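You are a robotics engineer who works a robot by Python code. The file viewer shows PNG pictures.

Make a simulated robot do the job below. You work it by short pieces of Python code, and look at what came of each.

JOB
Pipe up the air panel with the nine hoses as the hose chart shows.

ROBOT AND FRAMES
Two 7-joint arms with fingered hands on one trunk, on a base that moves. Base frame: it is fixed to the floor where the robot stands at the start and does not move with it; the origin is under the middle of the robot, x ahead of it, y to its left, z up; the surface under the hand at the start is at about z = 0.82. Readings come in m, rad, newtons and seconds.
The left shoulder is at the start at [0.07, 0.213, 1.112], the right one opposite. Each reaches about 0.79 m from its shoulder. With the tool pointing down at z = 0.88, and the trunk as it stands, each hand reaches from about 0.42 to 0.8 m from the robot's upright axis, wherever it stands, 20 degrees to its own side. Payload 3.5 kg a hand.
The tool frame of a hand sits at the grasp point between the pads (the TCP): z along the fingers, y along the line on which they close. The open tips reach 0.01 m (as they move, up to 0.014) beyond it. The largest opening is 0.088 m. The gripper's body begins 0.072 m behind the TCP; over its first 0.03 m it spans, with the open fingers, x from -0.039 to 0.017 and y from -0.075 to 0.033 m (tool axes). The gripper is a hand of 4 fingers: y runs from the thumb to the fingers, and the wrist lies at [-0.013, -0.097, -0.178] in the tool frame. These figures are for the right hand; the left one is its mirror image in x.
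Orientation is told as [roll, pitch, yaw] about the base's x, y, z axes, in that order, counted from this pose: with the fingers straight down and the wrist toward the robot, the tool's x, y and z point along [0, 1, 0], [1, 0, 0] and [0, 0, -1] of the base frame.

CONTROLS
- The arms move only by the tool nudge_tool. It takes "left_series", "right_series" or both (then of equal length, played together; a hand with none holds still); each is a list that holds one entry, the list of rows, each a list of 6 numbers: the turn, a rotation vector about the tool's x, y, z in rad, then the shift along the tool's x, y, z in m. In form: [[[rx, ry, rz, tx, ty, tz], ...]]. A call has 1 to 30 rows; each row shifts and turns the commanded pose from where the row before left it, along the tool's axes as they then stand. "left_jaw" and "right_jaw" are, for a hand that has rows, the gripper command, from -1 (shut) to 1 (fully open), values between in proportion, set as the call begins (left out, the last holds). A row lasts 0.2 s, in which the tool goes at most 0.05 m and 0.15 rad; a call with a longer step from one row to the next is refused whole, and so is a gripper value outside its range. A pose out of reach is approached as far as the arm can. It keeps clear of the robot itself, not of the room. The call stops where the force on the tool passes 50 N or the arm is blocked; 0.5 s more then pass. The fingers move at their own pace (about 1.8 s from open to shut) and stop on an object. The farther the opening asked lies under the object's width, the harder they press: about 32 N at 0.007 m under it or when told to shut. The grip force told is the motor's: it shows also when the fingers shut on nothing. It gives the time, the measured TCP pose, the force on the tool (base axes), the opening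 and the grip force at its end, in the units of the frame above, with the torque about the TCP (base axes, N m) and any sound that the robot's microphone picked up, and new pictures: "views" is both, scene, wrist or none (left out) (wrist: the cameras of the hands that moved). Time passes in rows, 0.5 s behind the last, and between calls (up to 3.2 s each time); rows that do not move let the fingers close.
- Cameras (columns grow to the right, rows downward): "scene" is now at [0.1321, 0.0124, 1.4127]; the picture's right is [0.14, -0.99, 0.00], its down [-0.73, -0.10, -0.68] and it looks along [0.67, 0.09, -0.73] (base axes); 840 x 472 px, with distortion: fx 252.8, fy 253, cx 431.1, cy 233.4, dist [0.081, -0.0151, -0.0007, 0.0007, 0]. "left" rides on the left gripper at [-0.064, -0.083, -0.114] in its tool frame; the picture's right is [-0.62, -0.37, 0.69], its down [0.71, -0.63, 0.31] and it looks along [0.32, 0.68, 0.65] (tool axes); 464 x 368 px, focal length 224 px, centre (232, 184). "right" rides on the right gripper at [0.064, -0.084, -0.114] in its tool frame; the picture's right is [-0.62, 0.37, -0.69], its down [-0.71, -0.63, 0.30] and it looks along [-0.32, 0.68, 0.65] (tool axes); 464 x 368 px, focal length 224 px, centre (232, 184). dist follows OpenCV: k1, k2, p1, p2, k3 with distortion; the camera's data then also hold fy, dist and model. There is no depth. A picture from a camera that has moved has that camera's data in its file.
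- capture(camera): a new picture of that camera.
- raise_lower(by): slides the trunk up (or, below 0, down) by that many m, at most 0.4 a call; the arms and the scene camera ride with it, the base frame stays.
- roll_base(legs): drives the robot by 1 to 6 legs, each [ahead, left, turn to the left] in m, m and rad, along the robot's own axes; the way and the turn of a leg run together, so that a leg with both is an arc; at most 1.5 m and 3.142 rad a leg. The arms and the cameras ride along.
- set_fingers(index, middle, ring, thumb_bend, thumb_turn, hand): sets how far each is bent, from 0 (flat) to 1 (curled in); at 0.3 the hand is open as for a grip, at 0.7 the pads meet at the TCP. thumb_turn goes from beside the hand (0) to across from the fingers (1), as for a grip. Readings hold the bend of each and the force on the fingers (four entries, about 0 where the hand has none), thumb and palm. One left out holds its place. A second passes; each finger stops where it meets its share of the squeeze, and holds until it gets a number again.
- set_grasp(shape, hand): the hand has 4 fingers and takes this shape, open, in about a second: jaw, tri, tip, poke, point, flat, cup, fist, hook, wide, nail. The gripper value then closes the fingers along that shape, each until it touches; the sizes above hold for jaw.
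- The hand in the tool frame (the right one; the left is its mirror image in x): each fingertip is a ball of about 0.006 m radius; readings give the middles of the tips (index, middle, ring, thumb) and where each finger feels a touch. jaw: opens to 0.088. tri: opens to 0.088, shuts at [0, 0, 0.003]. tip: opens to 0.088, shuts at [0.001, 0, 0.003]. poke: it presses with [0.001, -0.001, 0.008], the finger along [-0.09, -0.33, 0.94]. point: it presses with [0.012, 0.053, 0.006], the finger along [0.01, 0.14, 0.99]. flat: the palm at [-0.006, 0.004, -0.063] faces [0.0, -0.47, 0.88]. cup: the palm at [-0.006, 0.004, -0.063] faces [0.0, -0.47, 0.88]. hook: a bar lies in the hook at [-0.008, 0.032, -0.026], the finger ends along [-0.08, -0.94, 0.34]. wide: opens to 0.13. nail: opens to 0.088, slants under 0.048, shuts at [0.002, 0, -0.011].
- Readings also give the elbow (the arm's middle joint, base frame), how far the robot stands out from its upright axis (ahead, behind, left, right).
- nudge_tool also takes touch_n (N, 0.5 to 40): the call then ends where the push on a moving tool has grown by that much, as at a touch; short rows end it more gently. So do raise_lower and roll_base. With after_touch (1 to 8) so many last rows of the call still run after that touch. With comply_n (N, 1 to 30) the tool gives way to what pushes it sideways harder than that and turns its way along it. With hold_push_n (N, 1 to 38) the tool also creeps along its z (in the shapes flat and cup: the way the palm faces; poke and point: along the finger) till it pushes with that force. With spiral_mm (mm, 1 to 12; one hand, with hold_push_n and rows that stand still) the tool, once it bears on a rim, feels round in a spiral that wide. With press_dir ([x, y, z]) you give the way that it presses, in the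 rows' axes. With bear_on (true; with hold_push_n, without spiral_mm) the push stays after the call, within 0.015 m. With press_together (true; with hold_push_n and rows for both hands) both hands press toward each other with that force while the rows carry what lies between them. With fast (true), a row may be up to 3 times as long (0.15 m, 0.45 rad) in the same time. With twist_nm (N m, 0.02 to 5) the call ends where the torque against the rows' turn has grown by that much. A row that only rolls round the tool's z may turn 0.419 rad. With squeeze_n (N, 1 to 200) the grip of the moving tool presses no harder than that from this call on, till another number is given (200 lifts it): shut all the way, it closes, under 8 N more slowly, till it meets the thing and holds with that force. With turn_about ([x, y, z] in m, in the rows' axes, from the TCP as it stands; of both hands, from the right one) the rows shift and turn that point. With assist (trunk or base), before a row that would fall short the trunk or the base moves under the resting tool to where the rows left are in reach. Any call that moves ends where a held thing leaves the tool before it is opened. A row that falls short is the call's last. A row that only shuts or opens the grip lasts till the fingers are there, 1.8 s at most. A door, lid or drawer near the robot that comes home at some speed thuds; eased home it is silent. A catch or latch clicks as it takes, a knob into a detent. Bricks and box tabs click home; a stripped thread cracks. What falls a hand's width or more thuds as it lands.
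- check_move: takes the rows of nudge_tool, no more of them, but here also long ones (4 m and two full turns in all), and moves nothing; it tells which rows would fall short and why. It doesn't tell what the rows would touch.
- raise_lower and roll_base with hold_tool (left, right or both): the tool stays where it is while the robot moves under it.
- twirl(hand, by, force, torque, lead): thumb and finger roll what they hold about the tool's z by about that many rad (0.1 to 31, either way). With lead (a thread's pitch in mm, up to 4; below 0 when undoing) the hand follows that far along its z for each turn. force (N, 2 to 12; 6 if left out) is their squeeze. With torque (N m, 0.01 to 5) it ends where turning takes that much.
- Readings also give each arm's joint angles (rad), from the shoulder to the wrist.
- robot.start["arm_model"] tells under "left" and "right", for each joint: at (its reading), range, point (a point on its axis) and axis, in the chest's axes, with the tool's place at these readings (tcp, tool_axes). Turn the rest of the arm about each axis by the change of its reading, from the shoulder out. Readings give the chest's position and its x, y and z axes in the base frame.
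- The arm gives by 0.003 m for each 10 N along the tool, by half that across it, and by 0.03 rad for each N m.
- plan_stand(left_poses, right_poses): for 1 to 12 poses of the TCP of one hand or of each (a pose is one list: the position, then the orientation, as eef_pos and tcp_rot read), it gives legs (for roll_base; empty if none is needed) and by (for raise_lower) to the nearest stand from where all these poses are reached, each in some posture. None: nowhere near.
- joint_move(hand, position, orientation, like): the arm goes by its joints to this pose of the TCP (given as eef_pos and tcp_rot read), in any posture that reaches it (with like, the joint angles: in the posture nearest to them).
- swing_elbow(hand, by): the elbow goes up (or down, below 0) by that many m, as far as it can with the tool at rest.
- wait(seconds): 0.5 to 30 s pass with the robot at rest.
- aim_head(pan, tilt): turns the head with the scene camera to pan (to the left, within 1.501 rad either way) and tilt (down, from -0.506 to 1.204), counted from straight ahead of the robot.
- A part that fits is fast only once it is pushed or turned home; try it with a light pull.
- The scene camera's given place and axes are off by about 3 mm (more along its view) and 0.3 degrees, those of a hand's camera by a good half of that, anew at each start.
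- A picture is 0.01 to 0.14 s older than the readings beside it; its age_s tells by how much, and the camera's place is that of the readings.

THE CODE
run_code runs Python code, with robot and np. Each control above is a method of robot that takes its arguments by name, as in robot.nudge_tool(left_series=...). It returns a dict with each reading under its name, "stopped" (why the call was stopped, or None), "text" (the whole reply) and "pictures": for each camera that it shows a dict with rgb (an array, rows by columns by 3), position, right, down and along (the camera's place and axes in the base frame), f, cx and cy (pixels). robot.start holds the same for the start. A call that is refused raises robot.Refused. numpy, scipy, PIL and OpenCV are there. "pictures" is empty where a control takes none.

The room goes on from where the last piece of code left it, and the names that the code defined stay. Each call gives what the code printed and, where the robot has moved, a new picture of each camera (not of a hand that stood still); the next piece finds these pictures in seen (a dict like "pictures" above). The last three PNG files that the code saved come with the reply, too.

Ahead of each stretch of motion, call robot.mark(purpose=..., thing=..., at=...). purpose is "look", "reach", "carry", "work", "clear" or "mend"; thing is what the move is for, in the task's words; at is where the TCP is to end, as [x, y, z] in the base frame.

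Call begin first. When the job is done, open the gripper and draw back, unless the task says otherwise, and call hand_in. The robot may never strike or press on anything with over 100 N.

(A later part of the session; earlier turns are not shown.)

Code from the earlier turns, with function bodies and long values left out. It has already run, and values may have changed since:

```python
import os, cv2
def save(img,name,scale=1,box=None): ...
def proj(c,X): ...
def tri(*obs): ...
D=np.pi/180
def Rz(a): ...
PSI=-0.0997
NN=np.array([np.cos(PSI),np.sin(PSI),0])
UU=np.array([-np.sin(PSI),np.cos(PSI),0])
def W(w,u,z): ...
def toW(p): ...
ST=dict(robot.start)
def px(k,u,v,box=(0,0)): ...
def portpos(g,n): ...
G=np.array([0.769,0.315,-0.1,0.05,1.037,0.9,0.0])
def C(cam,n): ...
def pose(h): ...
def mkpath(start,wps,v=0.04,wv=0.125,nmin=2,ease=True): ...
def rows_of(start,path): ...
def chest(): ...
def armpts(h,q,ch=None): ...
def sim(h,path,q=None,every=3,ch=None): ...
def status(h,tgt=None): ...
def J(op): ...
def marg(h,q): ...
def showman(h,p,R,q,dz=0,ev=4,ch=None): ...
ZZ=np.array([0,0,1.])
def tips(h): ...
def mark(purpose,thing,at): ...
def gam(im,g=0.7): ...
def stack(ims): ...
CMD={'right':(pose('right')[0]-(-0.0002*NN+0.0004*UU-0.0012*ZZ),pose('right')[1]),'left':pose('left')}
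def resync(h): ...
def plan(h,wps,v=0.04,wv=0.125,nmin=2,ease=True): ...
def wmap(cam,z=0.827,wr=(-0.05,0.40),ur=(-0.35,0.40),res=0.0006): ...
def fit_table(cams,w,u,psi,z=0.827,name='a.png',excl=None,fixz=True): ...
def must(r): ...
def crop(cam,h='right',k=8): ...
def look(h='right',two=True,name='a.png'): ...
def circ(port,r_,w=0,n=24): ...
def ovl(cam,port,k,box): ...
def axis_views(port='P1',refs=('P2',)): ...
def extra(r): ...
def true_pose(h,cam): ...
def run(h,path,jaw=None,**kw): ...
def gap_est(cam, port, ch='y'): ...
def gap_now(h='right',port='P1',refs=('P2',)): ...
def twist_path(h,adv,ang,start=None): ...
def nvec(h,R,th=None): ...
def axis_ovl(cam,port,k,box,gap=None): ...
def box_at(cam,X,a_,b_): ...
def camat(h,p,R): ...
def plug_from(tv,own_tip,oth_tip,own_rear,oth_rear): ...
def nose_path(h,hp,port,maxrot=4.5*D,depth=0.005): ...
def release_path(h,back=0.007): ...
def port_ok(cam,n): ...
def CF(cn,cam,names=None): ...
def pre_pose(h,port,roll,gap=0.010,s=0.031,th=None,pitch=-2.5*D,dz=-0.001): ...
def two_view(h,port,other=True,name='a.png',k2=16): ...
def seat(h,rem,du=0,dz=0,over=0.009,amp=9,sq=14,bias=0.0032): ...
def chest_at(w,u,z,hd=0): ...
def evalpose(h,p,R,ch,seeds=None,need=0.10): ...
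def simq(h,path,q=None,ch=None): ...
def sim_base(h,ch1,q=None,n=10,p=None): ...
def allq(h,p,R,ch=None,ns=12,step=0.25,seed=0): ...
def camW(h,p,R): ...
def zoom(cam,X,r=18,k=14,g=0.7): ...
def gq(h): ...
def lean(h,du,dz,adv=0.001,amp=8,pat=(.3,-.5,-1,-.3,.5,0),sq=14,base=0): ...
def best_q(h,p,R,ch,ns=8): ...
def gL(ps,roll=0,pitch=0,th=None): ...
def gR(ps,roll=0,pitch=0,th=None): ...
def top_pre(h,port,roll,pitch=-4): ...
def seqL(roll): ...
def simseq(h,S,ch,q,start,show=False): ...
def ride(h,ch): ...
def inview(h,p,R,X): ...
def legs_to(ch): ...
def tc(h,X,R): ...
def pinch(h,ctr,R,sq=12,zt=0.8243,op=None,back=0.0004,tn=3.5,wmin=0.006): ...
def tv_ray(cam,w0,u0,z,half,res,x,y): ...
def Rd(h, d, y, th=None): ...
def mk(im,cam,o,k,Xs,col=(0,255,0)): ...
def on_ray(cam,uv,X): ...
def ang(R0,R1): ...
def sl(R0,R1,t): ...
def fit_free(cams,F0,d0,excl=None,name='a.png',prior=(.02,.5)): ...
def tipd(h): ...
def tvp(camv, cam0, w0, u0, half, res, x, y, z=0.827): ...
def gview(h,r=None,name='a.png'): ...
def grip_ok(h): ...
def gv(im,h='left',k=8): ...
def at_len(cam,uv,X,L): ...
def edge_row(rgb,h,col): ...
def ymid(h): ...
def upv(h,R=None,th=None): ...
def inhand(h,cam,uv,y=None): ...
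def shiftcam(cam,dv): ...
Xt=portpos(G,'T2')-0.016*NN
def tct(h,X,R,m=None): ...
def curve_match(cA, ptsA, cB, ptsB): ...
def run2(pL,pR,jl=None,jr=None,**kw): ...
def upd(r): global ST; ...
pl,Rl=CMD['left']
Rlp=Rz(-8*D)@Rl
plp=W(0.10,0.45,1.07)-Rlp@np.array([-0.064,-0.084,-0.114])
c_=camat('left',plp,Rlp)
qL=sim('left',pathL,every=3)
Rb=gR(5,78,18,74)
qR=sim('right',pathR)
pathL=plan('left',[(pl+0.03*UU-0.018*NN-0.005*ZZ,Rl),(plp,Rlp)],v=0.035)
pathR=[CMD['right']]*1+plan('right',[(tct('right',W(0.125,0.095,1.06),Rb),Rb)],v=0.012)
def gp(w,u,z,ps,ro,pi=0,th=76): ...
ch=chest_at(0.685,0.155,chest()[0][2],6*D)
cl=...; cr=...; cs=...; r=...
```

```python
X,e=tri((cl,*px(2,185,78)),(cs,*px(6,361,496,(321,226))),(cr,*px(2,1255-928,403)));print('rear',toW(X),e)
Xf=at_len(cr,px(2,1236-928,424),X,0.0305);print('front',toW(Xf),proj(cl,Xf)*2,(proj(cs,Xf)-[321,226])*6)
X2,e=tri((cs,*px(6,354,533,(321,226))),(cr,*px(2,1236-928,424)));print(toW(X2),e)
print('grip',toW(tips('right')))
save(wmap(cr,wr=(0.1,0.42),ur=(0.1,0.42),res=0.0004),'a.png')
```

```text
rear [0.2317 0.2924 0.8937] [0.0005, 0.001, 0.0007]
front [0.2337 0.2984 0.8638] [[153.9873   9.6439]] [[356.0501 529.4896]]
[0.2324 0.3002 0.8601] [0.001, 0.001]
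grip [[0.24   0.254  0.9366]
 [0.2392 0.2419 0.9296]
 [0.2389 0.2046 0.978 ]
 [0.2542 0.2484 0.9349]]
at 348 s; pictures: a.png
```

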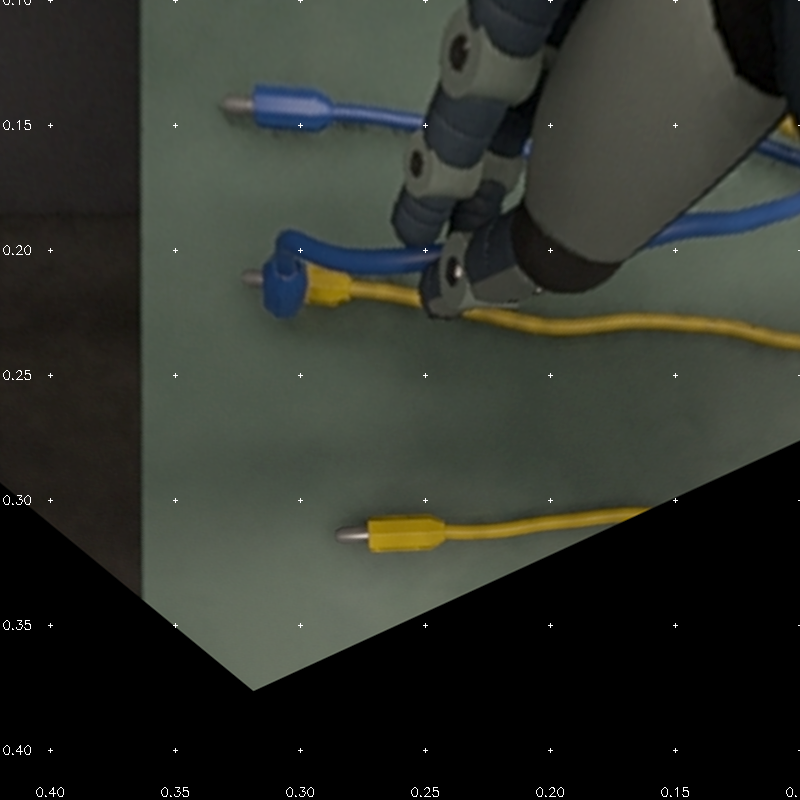

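```python
path=plan('right',[gp(.270,.250,.908,95,3,8),gp(.269,.234,.886,96,0,6),gp(.266,.213,.860,97,0,3),gp(.264,.202,.838,98,0,0)],v=0.012,wv=0.1)
q=sim('right',path,every=20)
r=must(run('right',path,views='both'))
cr=C(r['pictures']['right'],'right');cs=CF('scene',r['pictures']['scene'])
save(wmap(cr,wr=(0.1,0.42),ur=(0.05,0.42),res=0.0004),'a.png')
cl=C(robot.capture(camera='left')['pictures']['left'],'left');save(cv2.resize(gam(cl['rgb'][:190]),None,fx=3,fy=3,interpolation=cv2.INTER_CUBIC),'b.png')
```

```text
11 [ 1.51  0.27  1.05  1.95  0.8   0.89 -0.06] e0.000 m0.57 elb [ 0.3  -0.08  1.18] chart [0.214, 0.214, 0.346, 0.356, 0.435]
right W[0.2613 0.2019 0.8408] F[0.5, 0.2, 0.2] w0.0000 grip7.3 stop=None err [-2.   0.7  0.4] 0.008 
   q [ 1.5   0.27  1.04  1.94  0.78  0.9  -0.07] elb [ 0.3  -0.08  1.19] chart [0.215, 0.215, 0.346, 0.356, 0.436] chestz 1.2225
  refs ['T1', 'T2', 'T3', 'T4', 'T5', 'T6', 'T7', 'T8', 'T9', 'P5', 'P6', 'P7', 'P8', 'P9'] camfix scene [ 0.   0.1  0.2 -0.3 -0.  -0. ] [ 0.02  0.02  0.07  0.01  0.04 -0.01  0.01  0.    0.03  0.03 -0.13  0.02 -0.03  0.04 -0.07  0.06 -0.1   0.    0.12 -0.1   0.03 -0.07 -0.01 -0.04  0.02  0.04
  0.04  0.02]
at 351 s; pictures: scene, right, a.png, b.png
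```

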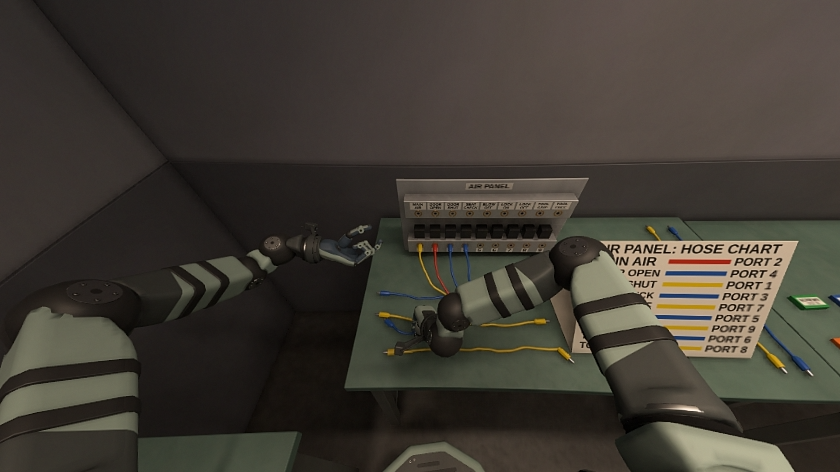

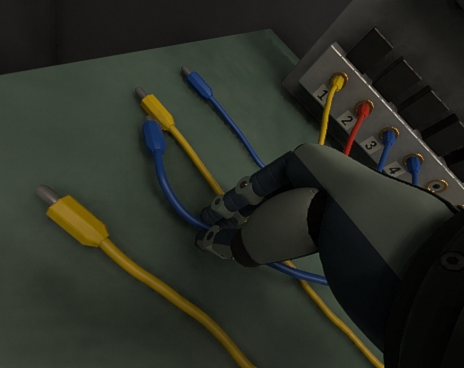

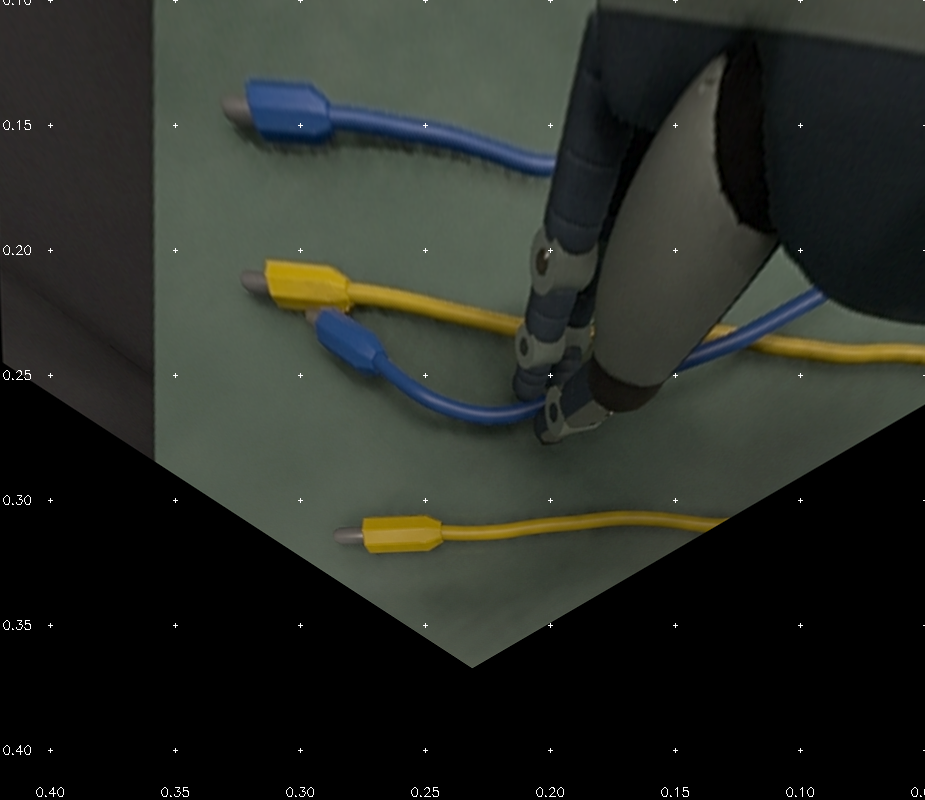

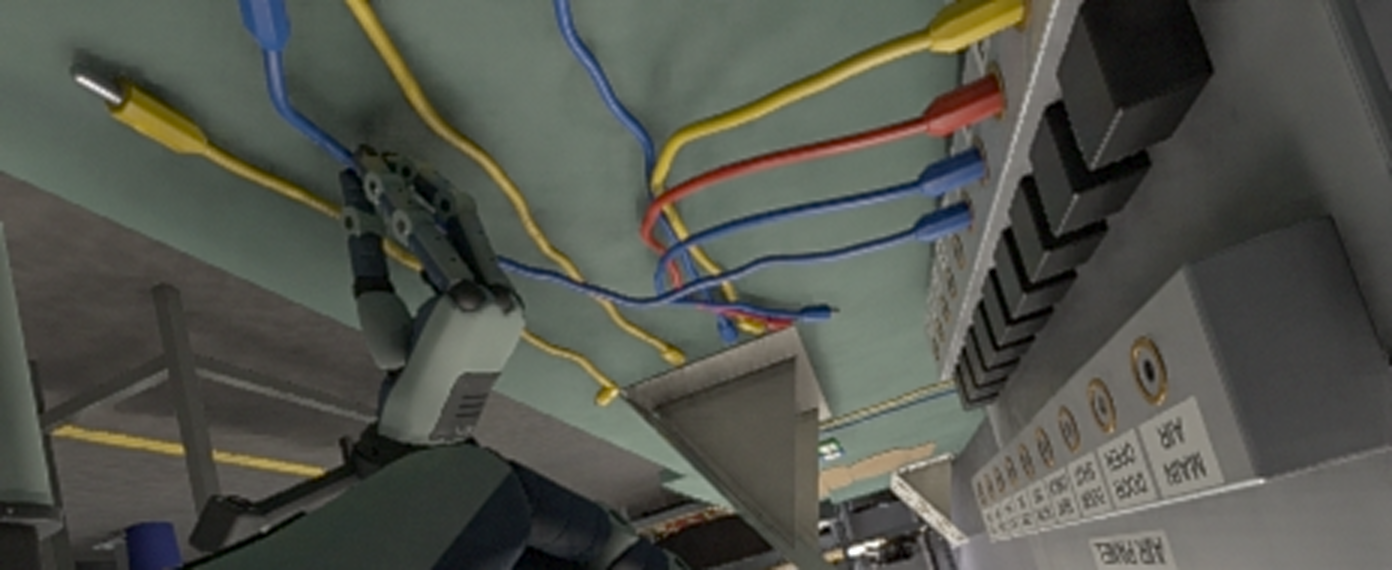

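```python
path=plan('right',[gp(.272,.203,.846,118,0,6),gp(.276,.200,.838,128,0,0)],v=0.012,wv=0.1)
q=sim('right',path,every=20)
r=must(run('right',path,views='wrist'))
cr=C(r['pictures']['right'],'right')
save(wmap(cr,wr=(0.16,0.40),ur=(0.1,0.40),res=0.0003),'a.png')
```

```text
6 [ 1.61  0.39  0.82  1.94  0.21  0.53 -0.84] e0.000 m0.57 elb [ 0.31 -0.12  1.21] chart [0.214, 0.213, 0.277, 0.311, 0.391]
right W[0.2731 0.2007 0.8392] F[0.5, 0.1, 0.6] w0.0000 grip7.1 stop=None err [-1.9  1.  -1.2] 0.005 
   q [ 1.6   0.39  0.83  1.94  0.21  0.54 -0.85] elb [ 0.31 -0.12  1.21] chart [0.213, 0.212, 0.278, 0.312, 0.392] chestz 1.2229
at 353 s; pictures: scene, right, a.png
```

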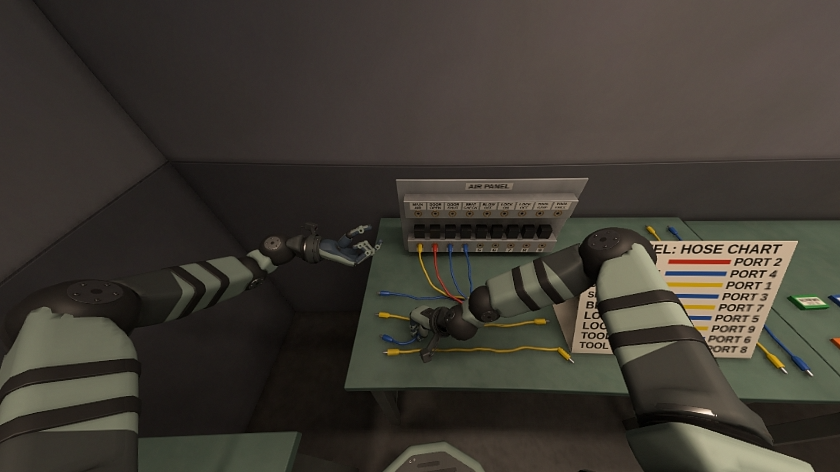

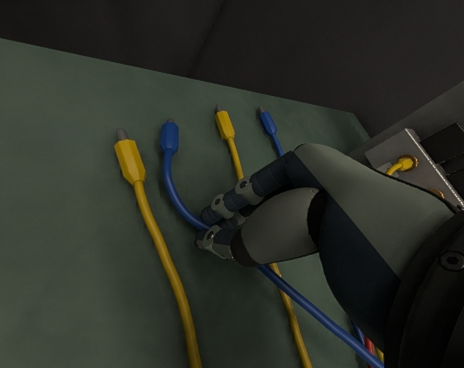

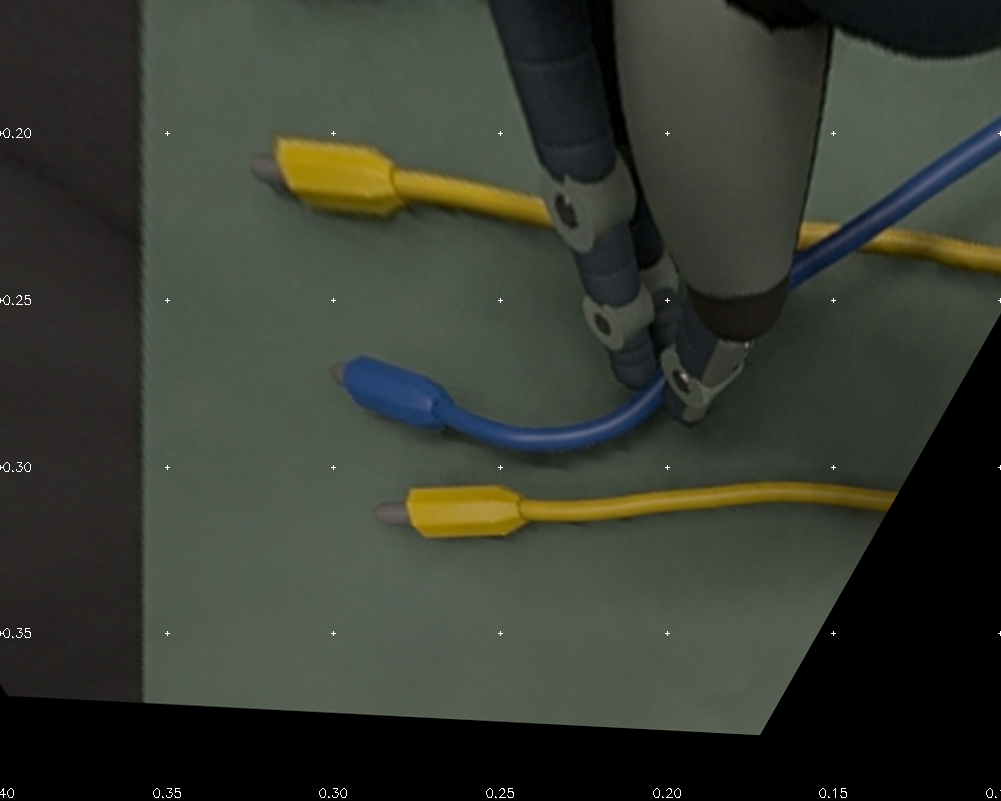

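```python
mark('reach','blue hose for DOOR OPEN, its free plug',gp(.277,.283,.828,72,0)[0])
path=[gp(.276,.200,.834,128,0),gp(.276,.200,.832,128,0),gp(.276,.200,.832,128,0)]+mkpath(gp(.276,.200,.832,128,0),[gp(.276,.215,.858,115,0),gp(.277,.280,.858,75,0,0,79)],v=0.02,wv=0.13)
q=sim('right',path,every=20)
r=must(run('right',path,jaw=J(0.028),views='wrist'))
cr=C(r['pictures']['right'],'right');cs=CF('scene',robot.capture(camera='scene')['pictures']['scene'])
save(wmap(cr,wr=(0.16,0.40),ur=(0.1,0.40),res=0.0003),'a.png');print(ST['right_fingertips'])
```

```text
11 [ 1.52 -0.3   1.12  1.56  1.45  0.65  0.83] e0.000 m0.02 elb [0.33 0.09 1.2 ] chart [0.353, 0.353, 0.488, 0.473, 0.55]
right W[0.2757 0.2784 0.8599] F[0.6, 0.3, -0.1] w0.0272 grip0.2 stop=None err [-0.9 -0.7 -0.5] 0.004 
   q [ 1.59 -0.32  1.08  1.59  1.41  0.58  0.87] elb [0.34 0.09 1.21] chart [0.363, 0.363, 0.488, 0.472, 0.55] chestz 1.216
  refs ['T1', 'T2', 'T3', 'T4', 'T5', 'T6', 'T7', 'T8', 'T9', 'P6', 'P7', 'P8', 'P9'] camfix scene [ 0.1  0.1  0.2 -0.3 -0.1 -0.8] [ 0.07  0.03  0.01  0.06  0.04  0.08  0.    0.03 -0.01  0.04 -0.03 -0.01 -0.06 -0.01 -0.    0.03  0.01  0.04  0.03 -0.04 -0.02 -0.1   0.04 -0.07 -0.06 -0.06]
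[[0.0064, 0.0202, 0.0029], [-0.007, 0.0196, 0.0038], [-0.0209, -0.0059, -0.0464], [0.0, -0.0209, 0.0029]]
at 356 s; pictures: scene, right, a.png
```

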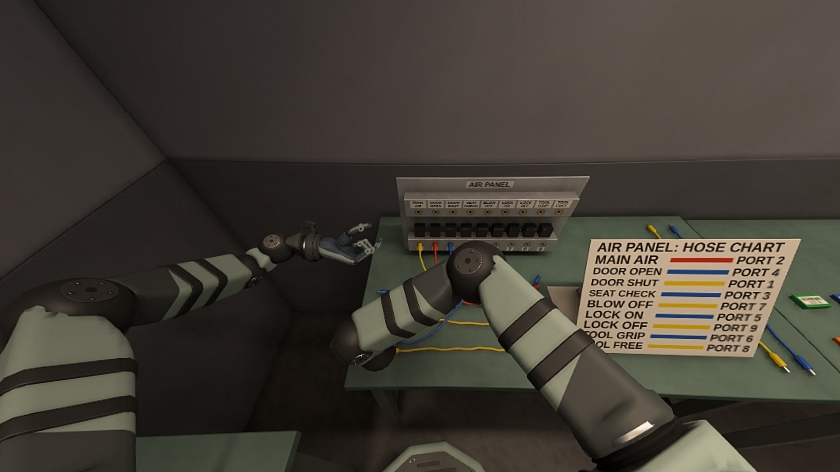

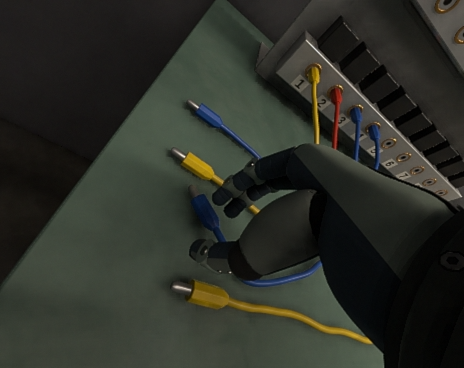

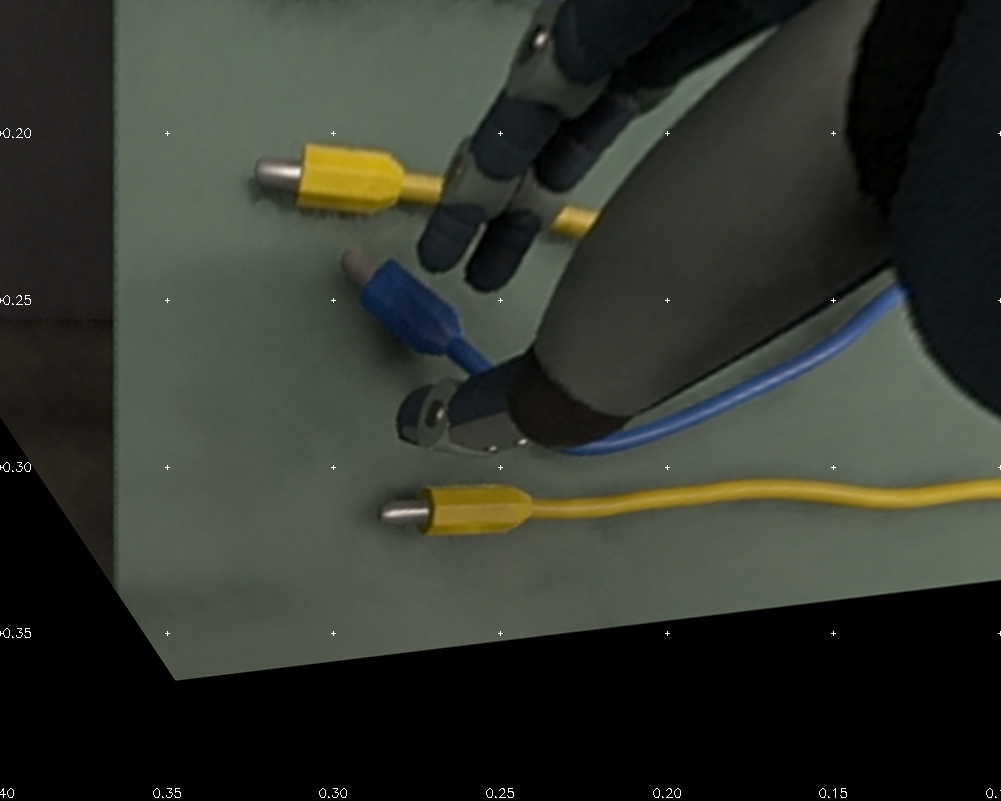

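```python
ctr,ps=fit_table([cr],0.252,0.279,48*D,name='b.png')
q0=np.array(ST['right_joint angles'])
d_=np.array([np.cos(PSI+ps),np.sin(PSI+ps),0])
for psd,th in ((50,78),(60,78),(60,72)):
    R=gR(psd,0,0,th);p=tct('right',ctr-0.003*d_,R);print(psd,th)
    qs=allq('right',p,R,ns=6)
    for qq in sorted(qs,key=lambda x:-marg('right',x))[:3]: print('  ',np.round(qq,2),'m%.2f'%marg('right',qq),np.round(toW(armpts('right',qq)[2][3]),2))
for st in [(0.685,0.22,6),(0.66,0.22,6),(0.685,0.22,-5),(0.685,0.28,0),(0.66,0.25,0),(0.66,0.2,15)]:
  for z in (1.22,1.27):
    ch=chest_at(st[0],st[1],z,st[2]*D);R=gR(52,0,0,78);b=best_q('right',tct('right',ctr,R),R,ch,ns=5)
    R=gR(0,80,0,78);b2=best_q('right',tct('right',Xt,R),R,ch,ns=5);print(st,z,b,b2 and b2[1:])
```

```text
plug centre W [0.254  0.2792 0.8295] psi 42.9 roll 34 pitch -9.5 cost 17.7
50 78
   [ 0.68 -0.05  1.82  1.48  0.07  1.86 -0.99] m0.15 [0.41 0.01 0.99]
   [ 0.71 -0.05  1.74  1.48 -0.13  1.86 -1.12] m0.15 [0.41 0.01 1.  ]
   [ 0.65 -0.07  1.9   1.47  0.26  1.86 -0.87] m0.14 [0.42 0.01 0.99]
60 78
   [ 0.68  0.01  1.82  1.56  0.09  1.77 -1.1 ] m0.24 [ 0.41 -0.01  0.99]
   [ 0.7   0.02  1.75  1.56 -0.1   1.77 -1.24] m0.24 [ 0.4  -0.01  0.99]
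   [ 0.65  0.    1.89  1.55  0.29  1.77 -0.97] m0.23 [ 0.41 -0.01  0.99]
60 72
   [ 0.72  0.08  1.69  1.63 -0.1   1.71 -1.12] m0.30 [ 0.4  -0.03  0.99]
   [ 0.7   0.08  1.76  1.63  0.1   1.71 -0.98] m0.30 [ 0.4  -0.03  0.99]
   [ 0.74  0.07  1.63  1.62 -0.29  1.71 -1.25] m0.30 [ 0.4  -0.03  1.  ]
(0.685, 0.22, 6) 1.22 (array([ 0.62,  0.18,  1.86,  1.72,  0.09,  1.85, -1.03]), 0.16, 0.271) (0.42, 0.172)
(0.685, 0.22, 6) 1.27 (array([ 0.62,  0.17,  1.77,  1.58,  0.09,  1.71, -0.94]), 0.29, 0.289) (0.49, 0.174)
(0.66, 0.22, 6) 1.22 (array([ 1.59, -0.38,  0.88,  1.61,  1.43,  0.4 ,  1.37]), 0.02, 0.419) (0.43, 0.179)
(0.66, 0.22, 6) 1.27 (array([ 0.64,  0.19,  1.65,  1.64, -0.1 ,  1.77, -1.01]), 0.24, 0.272) (0.5, 0.182)
(0.685, 0.22, -5) 1.22 (array([ 0.67, -0.01,  1.77,  1.55,  0.09,  1.76, -1.1 ]), 0.25, 0.297) (0.45, 0.172)
(0.685, 0.22, -5) 1.27 (array([ 0.67, -0.02,  1.68,  1.41,  0.05,  1.62, -1.04]), 0.38, 0.318) (0.42, 0.185)
(0.685, 0.28, 0) 1.22 (array([ 0.6 ,  0.26,  1.87,  1.81,  0.1 ,  1.78, -1.11]), 0.22, 0.293) (0.49, 0.166)
(0.685, 0.28, 0) 1.27 (array([ 0.62,  0.26,  1.75,  1.67,  0.1 ,  1.65, -1.  ]), 0.36, 0.311) (0.51, 0.176)
(0.66, 0.25, 0) 1.22 (array([ 0.67,  0.19,  1.7 ,  1.8 , -0.09,  1.85, -1.14]), 0.16, 0.267) (0.42, 0.172)
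(0.66, 0.25, 0) 1.27 (array([ 0.65,  0.19,  1.62,  1.66, -0.09,  1.72, -1.06]), 0.29, 0.287) (0.49, 0.174)
(0.66, 0.2, 15) 1.22 (array([ 1.69, -0.38,  0.75,  1.71,  1.33,  0.27,  1.56]), 0.02, 0.432) (0.45, 0.186)
(0.66, 0.2, 15) 1.27 (array([ 0.59,  0.27,  1.75,  1.7 , -0.01,  1.83, -0.88]), 0.18, 0.255) (0.49, 0.188)
at 356 s; pictures: b.png
```

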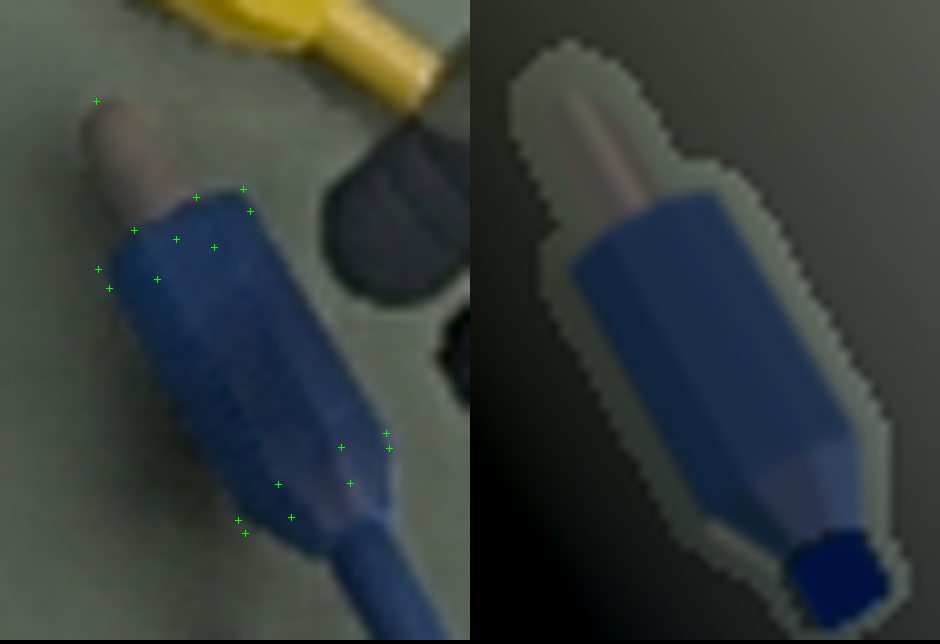

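```python
cl=CF('left',robot.capture(camera='left')['pictures']['left']);cr=C(robot.capture(camera='right')['pictures']['right'],'right')
ctr,ps=fit_table([cr],0.254,0.279,45*D,z=0.83,name='b.png',fixz=False)
d0=np.array([np.cos(PSI+ps),np.sin(PSI+ps),-0.2]);d0/=np.linalg.norm(d0)
F,M=fit_free([cr],ctr+0.012*d0,d0,name='b.png',prior=(.01,.5))
im=cv2.resize(gam(cl['rgb'][:110,20:200]),None,fx=7,fy=7,interpolation=cv2.INTER_CUBIC);mk(im,cl,(20,0),7,[F,F-0.012*M[:,0],F-0.0305*M[:,0],F-0.05*M[:,0]]);save(im,'a.png')
```

```text
refs [] 
plug centre W [0.2555 0.28   0.8317] psi 41.1 roll 35 pitch -11.9 cost 18.0
  F [0.2475 0.2877 0.8302] d [-0.7543  0.6045 -0.2563] roll 34 cost 17.4
  F [0.2465 0.2881 0.8293] d [-0.7153  0.6818 -0.1532] roll 34 cost 17.6
  F [0.2485 0.2878 0.832 ] d [-0.7613  0.5804 -0.2891] roll 27 cost 17.7
at 356 s; pictures: b.png, a.png
```

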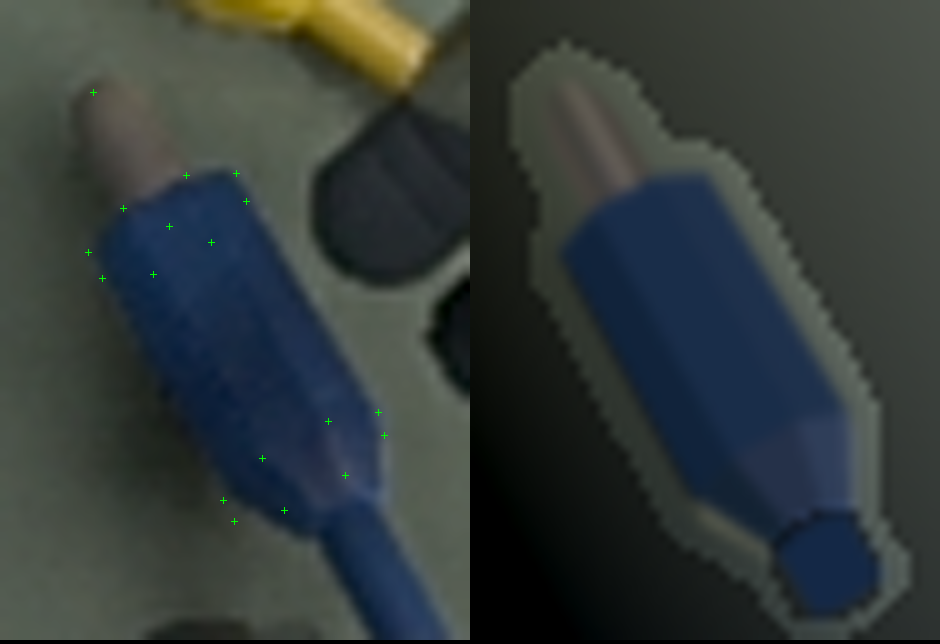

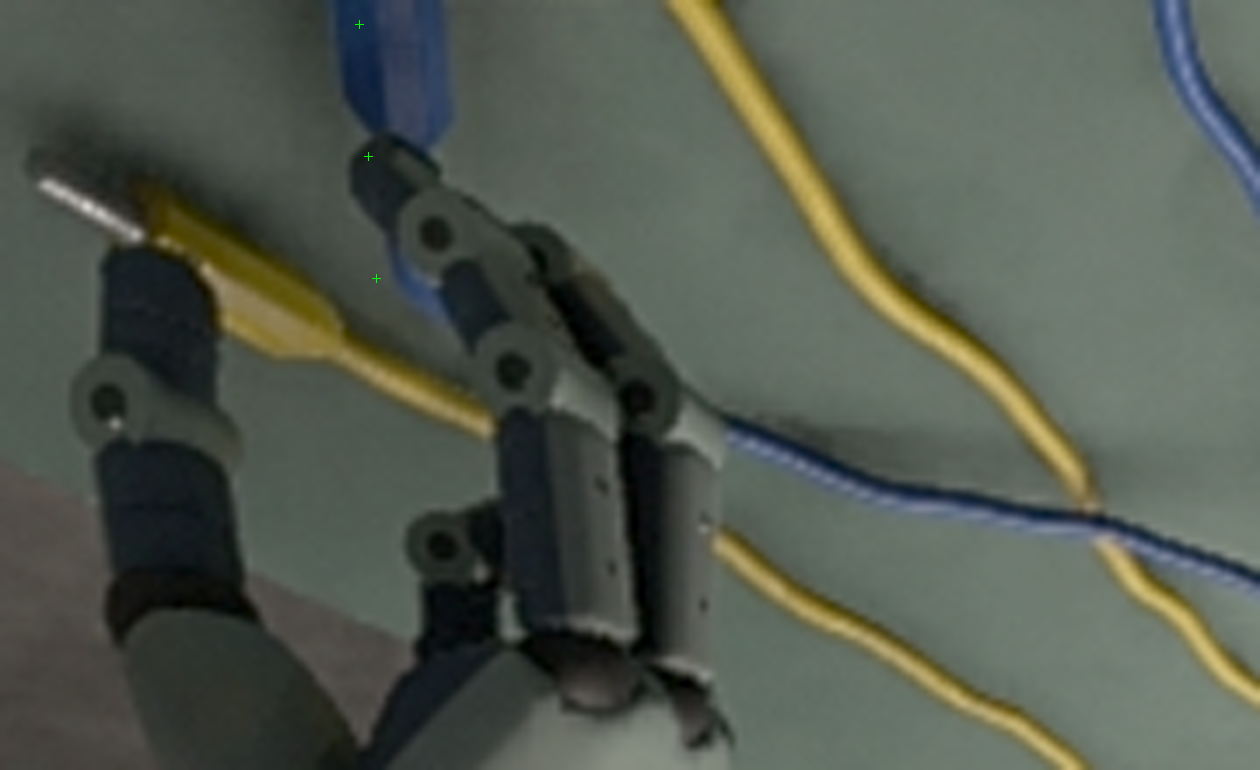

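```python
c1,p1=fit_table([cr],0.313,0.260,90*D,name=None);c2,p2=fit_table([cr],0.214,0.298,85*D,name=None)
def axpts(c_,ps,pit=0):
    d=np.array([np.cos(PSI+ps)*np.cos(pit),np.sin(PSI+ps)*np.cos(pit),np.sin(pit)]);return [c_+s*d for s in (0.026,0.012,0,-0.012,-0.0185)]
im=cv2.resize(gam(cl['rgb'][:110,20:200]),None,fx=7,fy=7,interpolation=cv2.INTER_CUBIC);mk(im,cl,(20,0),7,axpts(c1,p1));mk(im,cl,(20,0),7,tips('right'),(255,0,0))
mk(im,cl,(20,0),7,axpts(W(0.2525,0.278,0.8275),48*D),(255,255,0));mk(im,cl,(20,0),7,axpts(W(0.254,0.2792,0.8295),43*D,-9.5*D),(0,255,255))
im2=cv2.resize(gam(cr['rgb'][175:245,170:250],0.5),None,fx=11,fy=11,interpolation=cv2.INTER_CUBIC)
mk(im2,cr,(170,175),11,axpts(W(0.2525,0.278,0.8275),48*D),(255,255,0));mk(im2,cr,(170,175),11,axpts(W(0.254,0.2792,0.8295),43*D,-9.5*D),(0,255,255));mk(im2,cr,(170,175),11,tips('right'),(255,0,0))
save(im,'a.png');save(im2,'b.png')
```

```text
plug centre W [0.3128 0.2608 0.8272] psi 92.1 roll 0 pitch -1.4 cost 25.7
plug centre W [0.2138 0.2982 0.8275] psi 82.9 roll 17 pitch -0.5 cost 37.4
at 356 s; pictures: a.png, b.png
```

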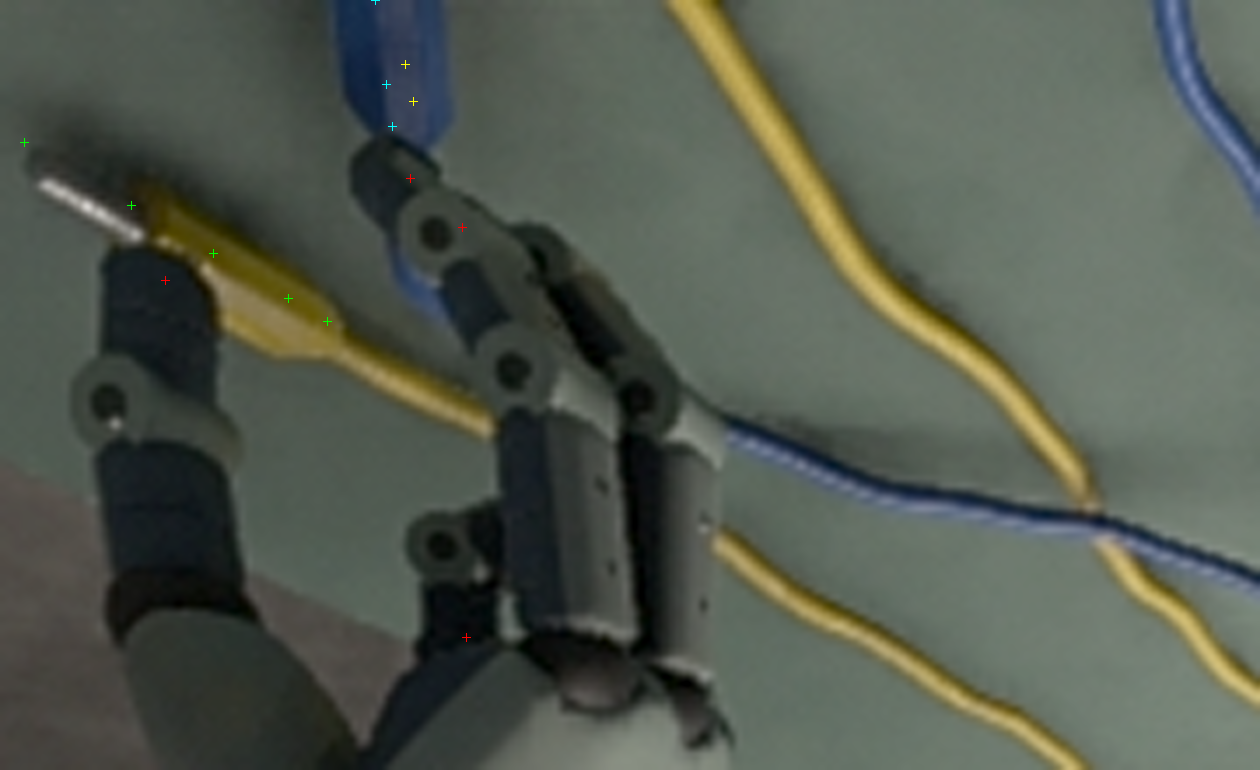

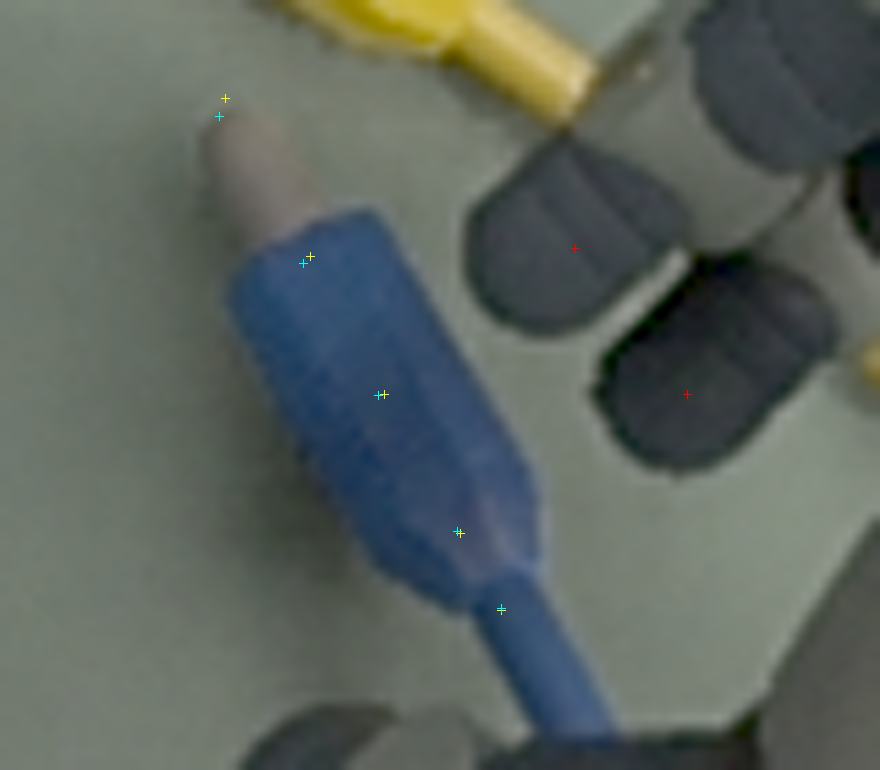

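```python
ctr=W(0.254,0.2792,0.8295);psp=43;pit=-9.5
dpl=np.array([np.cos(PSI+psp*D)*np.cos(pit*D),np.sin(PSI+psp*D)*np.cos(pit*D),np.sin(pit*D)]);Xg=ctr-0.004*dpl
p,R=pose('right');showman('right',p,R,q0,ev=2)
for psd,ro in ((95,0),(85,0),(75,20),(75,-20)):
    p,R=gp(.265,.275,.87,psd,ro,0,76);print(psd,ro);qq,_,_,_=simq('right',plan('right',[(p,R)]));showman('right',p,R,qq,ev=4)
for th in (76,66):
  for psd in (45,55):
    R=gR(psd,0,pit,th);print('pick',th,psd,best_q('right',tct('right',Xg,R),R,chest()),best_q('right',tct('right',Xg,R),R,(chest()[0]+0.055*ZZ,chest()[1])))
```

```text
[ 1.69 -0.38  0.97  1.61  1.29  0.48  0.93] m0.02 elb [0.34 0.11 1.23] [0.386, 0.386, 0.486, 0.472, 0.549]
   [ 1.59 -0.32  1.08  1.59  1.4   0.58  0.86] m0.07 elb [0.34 0.09 1.21] [0.361, 0.361, 0.486, 0.472, 0.549]
95 0
   [ 1.98 -0.37  0.68  1.84  0.67  0.52  0.67] m0.03 elb [0.35 0.1  1.3 ] [0.414, 0.416, 0.435, 0.435, 0.514]
   [ 1.79 -0.17  0.91  1.82  0.89  0.63  0.47] m0.23 elb [0.32 0.05 1.26] [0.343, 0.343, 0.435, 0.435, 0.514]
   [ 1.57 -0.01  1.15  1.79  1.09  0.77  0.28] m0.38 elb [0.31 0.01 1.2 ] [0.281, 0.281, 0.435, 0.435, 0.514]
   [1.33 0.08 1.43 1.76 1.26 0.93 0.09] m0.21 elb [ 0.31 -0.02  1.14] [0.241, 0.241, 0.432, 0.435, 0.514]
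   [ 1.09  0.12  1.72  1.73  1.39  1.1  -0.11] m0.08 elb [ 0.33 -0.03  1.08] [0.225, 0.225, 0.418, 0.435, 0.514]
85 0
   [ 1.91 -0.38  0.79  1.78  0.92  0.49  0.86] m0.02 elb [0.35 0.1  1.28] [0.408, 0.41, 0.454, 0.452, 0.527]
   [ 1.7  -0.21  1.01  1.75  1.15  0.63  0.69] m0.19 elb [0.32 0.06 1.24] [0.343, 0.343, 0.454, 0.452, 0.527]
   [ 1.48 -0.08  1.26  1.71  1.36  0.81  0.53] m0.10 elb [0.31 0.03 1.18] [0.291, 0.291, 0.454, 0.452, 0.527]
75 20
   [ 2.04 -0.38  0.62  1.7   0.51  0.03  0.95] m0.02 elb [0.36 0.1  1.32] [0.423, 0.424, 0.444, 0.444, 0.52]
   [ 1.89 -0.22  0.83  1.67  0.77  0.12  0.78] m0.18 elb [0.33 0.06 1.29] [0.371, 0.371, 0.444, 0.444, 0.52]
   [ 1.7  -0.09  1.08  1.62  1.03  0.26  0.61] m0.31 elb [0.31 0.03 1.24] [0.315, 0.315, 0.444, 0.444, 0.52]
   [ 1.5  -0.    1.35  1.57  1.27  0.43  0.47] m0.20 elb [0.31 0.01 1.19] [0.274, 0.274, 0.444, 0.444, 0.52]
   [1.32 0.02 1.58 1.52 1.45 0.6  0.36] m0.02 elb [ 0.31 -0.    1.14] [0.256, 0.256, 0.442, 0.444, 0.52]
75 -20
pick 76 45 (array([ 0.7 , -0.15,  1.85,  1.33, -0.06,  1.96, -1.14]), 0.05, 0.297) (array([ 0.65, -0.18,  1.82,  1.16,  0.01,  1.8 , -1.03]), 0.21, 0.324)
pick 76 55 (array([ 0.68, -0.09,  1.86,  1.43,  0.05,  1.89, -1.19]), 0.12, 0.282) (array([ 0.65, -0.11,  1.8 ,  1.26,  0.09,  1.73, -1.09]), 0.27, 0.305)
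pick 66 45 (array([ 0.69, -0.06,  1.79,  1.47,  0.02,  1.89, -0.92]), 0.12, 0.273) (array([ 0.66, -0.08,  1.73,  1.31,  0.06,  1.74, -0.81]), 0.27, 0.298)
pick 66 55 (array([ 0.68,  0.01,  1.8 ,  1.56,  0.09,  1.8 , -0.99]), 0.21, 0.256) (array([ 0.68, -0.04,  1.82,  1.35,  0.62,  1.65, -0.48]), 0.36, 0.287)
at 356 s; pictures: none, as the robot has not moved
```

```python
Rp=gR(45,0,pit,76);pp=tct('right',Xg,Rp)
for st in [(0.66,0.15,30),(0.64,0.18,30),(0.64,0.2,45),(0.66,0.2,-25),(0.62,0.2,20)]:
  for z in (1.15,1.27):
    ch=chest_at(st[0],st[1],z,st[2]*D);qs=[x for x in allq('right',pp,Rp,ch,ns=8) if x[5]<1.2]
    print(st,z,None if not qs else (np.round(max(qs,key=lambda x:marg('right',x)),2),round(max(marg('right',x) for x in qs),2)))
ch=(chest()[0]+0.055*ZZ,chest()[1]);qd=np.array([0.65,-0.18,1.82,1.16,0.01,1.8,-1.03])
for name,wps in dict(a=[gp(.25,.27,.87,50,15,0),gp(.17,.22,.97,30,55,5),gp(.06,.15,1.03,0,80),gp(.016,.15,1.0285,0,80)],
                     b=[gp(.25,.27,.87,70,10,0),gp(.19,.22,.95,70,50,5),gp(.12,.17,1.01,35,85,5),gp(.06,.15,1.03,0,85),gp(.016,.15,1.0285,0,80)]).items():
    print(name);sim('right',mkpath((pp,Rp),wps,v=0.04,wv=0.15),qd,every=3,ch=ch)
```

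```text
(0.66, 0.15, 30) 1.15 (array([ 1.97, -0.29,  0.75,  1.81,  1.25, -0.21,  1.66]), np.float64(0.11))
(0.66, 0.15, 30) 1.27 (array([ 1.53, -0.3 ,  0.67,  1.45,  1.33,  0.04,  1.56]), np.float64(0.1))
(0.64, 0.18, 30) 1.15 (array([ 2.01, -0.29,  0.76,  1.98,  1.21, -0.18,  1.8 ]), np.float64(0.11))
(0.64, 0.18, 30) 1.27 (array([ 1.55, -0.29,  0.65,  1.63,  1.31,  0.07,  1.71]), np.float64(0.11))
(0.64, 0.2, 45) 1.15 (array([ 2.  , -0.02,  0.66,  2.3 ,  1.21, -0.07,  2.07]), np.float64(0.21))
(0.64, 0.2, 45) 1.27 (array([ 1.63, -0.14,  0.46,  1.96,  1.11,  0.11,  2.04]), np.float64(0.26))
(0.66, 0.2, -25) 1.15 None
(0.66, 0.2, -25) 1.27 None
(0.62, 0.2, 20) 1.15 (array([ 1.96, -0.38,  0.89,  1.92,  1.33, -0.14,  1.73]), np.float64(0.02))
(0.62, 0.2, 20) 1.27 (array([ 1.48, -0.38,  0.75,  1.56,  1.43,  0.16,  1.61]), np.float64(0.02))
a
2 [ 0.47 -0.02  2.2   1.57  0.03  1.72 -1.24] e0.000 m0.29 elb [ 0.45 -0.01  1.02] chart [0.292, 0.292, 0.409, 0.457, 0.516]
5 [ 0.44 -0.16  2.55  1.59 -0.71  1.82 -2.03] e0.008 m0.02 elb [0.46 0.03 1.02] chart [0.32, 0.32, 0.376, 0.376, 0.437]
8 [ 0.72 -0.13  2.55  1.3  -1.45  1.99 -2.6 ] e0.064 m0.02 elb [0.39 0.02 1.07] chart [0.296, 0.296, 0.322, 0.322, 0.385]
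11 [ 0.93 -0.18  2.55  0.94 -1.45  1.99 -2.76] e0.197 m0.02 elb [0.36 0.04 1.12] chart [0.307, 0.307, 0.337, 0.337, 0.401]
13 [ 0.79 -0.36  2.55  1.16 -1.11  1.72 -2.55] e0.296 m0.02 elb [0.4  0.09 1.1 ] chart [0.359, 0.359, 0.431, 0.431, 0.503]
b
2 [ 0.55  0.03  2.01  1.54  0.14  1.63 -1.28] e0.000 m0.38 elb [ 0.43 -0.02  1.03] chart [0.275, 0.275, 0.412, 0.465, 0.538]
5 [ 0.37 -0.18  2.55  1.57 -0.33  1.71 -2.3 ] e0.015 m0.02 elb [0.48 0.03 1.01] chart [0.332, 0.332, 0.395, 0.408, 0.49]
8 [ 0.72 -0.25  2.55  1.13 -1.08  1.99 -2.98] e0.066 m0.02 elb [0.4  0.06 1.07] chart [0.329, 0.329, 0.383, 0.383, 0.469]
11 [ 0.88 -0.22  2.55  0.92 -1.18  1.99 -2.98] e0.143 m0.02 elb [0.37 0.05 1.11] chart [0.317, 0.317, 0.36, 0.36, 0.438]
14 [ 1.04 -0.17  2.55  0.73 -1.25  1.99 -2.96] e0.207 m0.02 elb [0.34 0.04 1.14] chart [0.306, 0.306, 0.336, 0.331, 0.401]
17 [ 0.94 -0.19  2.55  0.9  -1.45  1.99 -2.84] e0.223 m0.02 elb [0.36 0.04 1.12] chart [0.31, 0.31, 0.339, 0.339, 0.406]
19 [ 0.79 -0.36  2.55  1.16 -1.11  1.72 -2.55] e0.297 m0.02 elb [0.4  0.09 1.1 ] chart [0.359, 0.359, 0.432, 0.432, 0.504]
at 356 s; pictures: none, as the robot has not moved
```

```python
pa=plan('right',[gp(.2613,.2690,.842,80,3,-3),gp(.2613,.2685,.8300,80,3,-3)],v=0.012)
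pb=mkpath(pa[-1],[gp(.2794,.2866,.8300,80,3,-3)],v=0.007)
q=sim('right',pa+pb,every=3)
r=must(run('right',pa,jaw=J(0.034)))
r=must(run('right',pb,jaw=J(0.024),views='wrist'))
cr=C(r['pictures']['right'],'right');cl=C(robot.capture(camera='left')['pictures']['left'],'left')
im=cv2.resize(gam(cl['rgb'][:110,20:200]),None,fx=6,fy=6,interpolation=cv2.INTER_CUBIC);mk(im,cl,(20,0),6,tips('right'),(255,0,0))
save(stack([wmap(cr,wr=(0.2,0.34),ur=(0.2,0.35),res=0.0002),im]),'a.png');print(toW(tips('right')))
```

```text
2 [ 1.58 -0.21  1.04  1.61  1.22  0.6   0.64] e0.000 m0.19 elb [0.32 0.06 1.2 ] chart [0.33, 0.33, 0.458, 0.453, 0.528]
5 [ 1.55 -0.22  1.02  1.58  1.2   0.62  0.64] e0.000 m0.18 elb [0.32 0.06 1.2 ] chart [0.331, 0.331, 0.459, 0.455, 0.529]
8 [ 1.54 -0.28  1.04  1.56  1.24  0.62  0.68] e0.000 m0.12 elb [0.33 0.08 1.19] chart [0.345, 0.345, 0.475, 0.47, 0.545]
9 [ 1.54 -0.28  1.04  1.55  1.25  0.62  0.68] e0.000 m0.12 elb [0.33 0.08 1.19] chart [0.347, 0.347, 0.477, 0.472, 0.547]
right W[0.2598 0.2694 0.833 ] F[0.4, -0.5, 0.6] w0.0322 grip0.1 stop=None err [-1.   1.8  0.6] 0.004 
   q [ 1.59 -0.24  0.98  1.6   1.16  0.59  0.67] elb [0.33 0.07 1.21] chart [0.338, 0.338, 0.456, 0.452, 0.527] chestz 1.2158
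right W[0.278  0.2854 0.8319] F[1.1, -1.4, 1.2] w0.0212 grip0.1 stop=None err [-0.9 -0.3 -0.5] 0.004 
   q [ 1.57 -0.31  0.99  1.57  1.22  0.59  0.73] elb [0.34 0.09 1.2 ] chart [0.356, 0.356, 0.477, 0.472, 0.546] chestz 1.2158
[[0.261  0.2905 0.8297]
 [0.2638 0.2755 0.8273]
 [0.2863 0.2562 0.8796]
 [0.2927 0.2889 0.8311]]
at 359 s; pictures: scene, right, a.png
```

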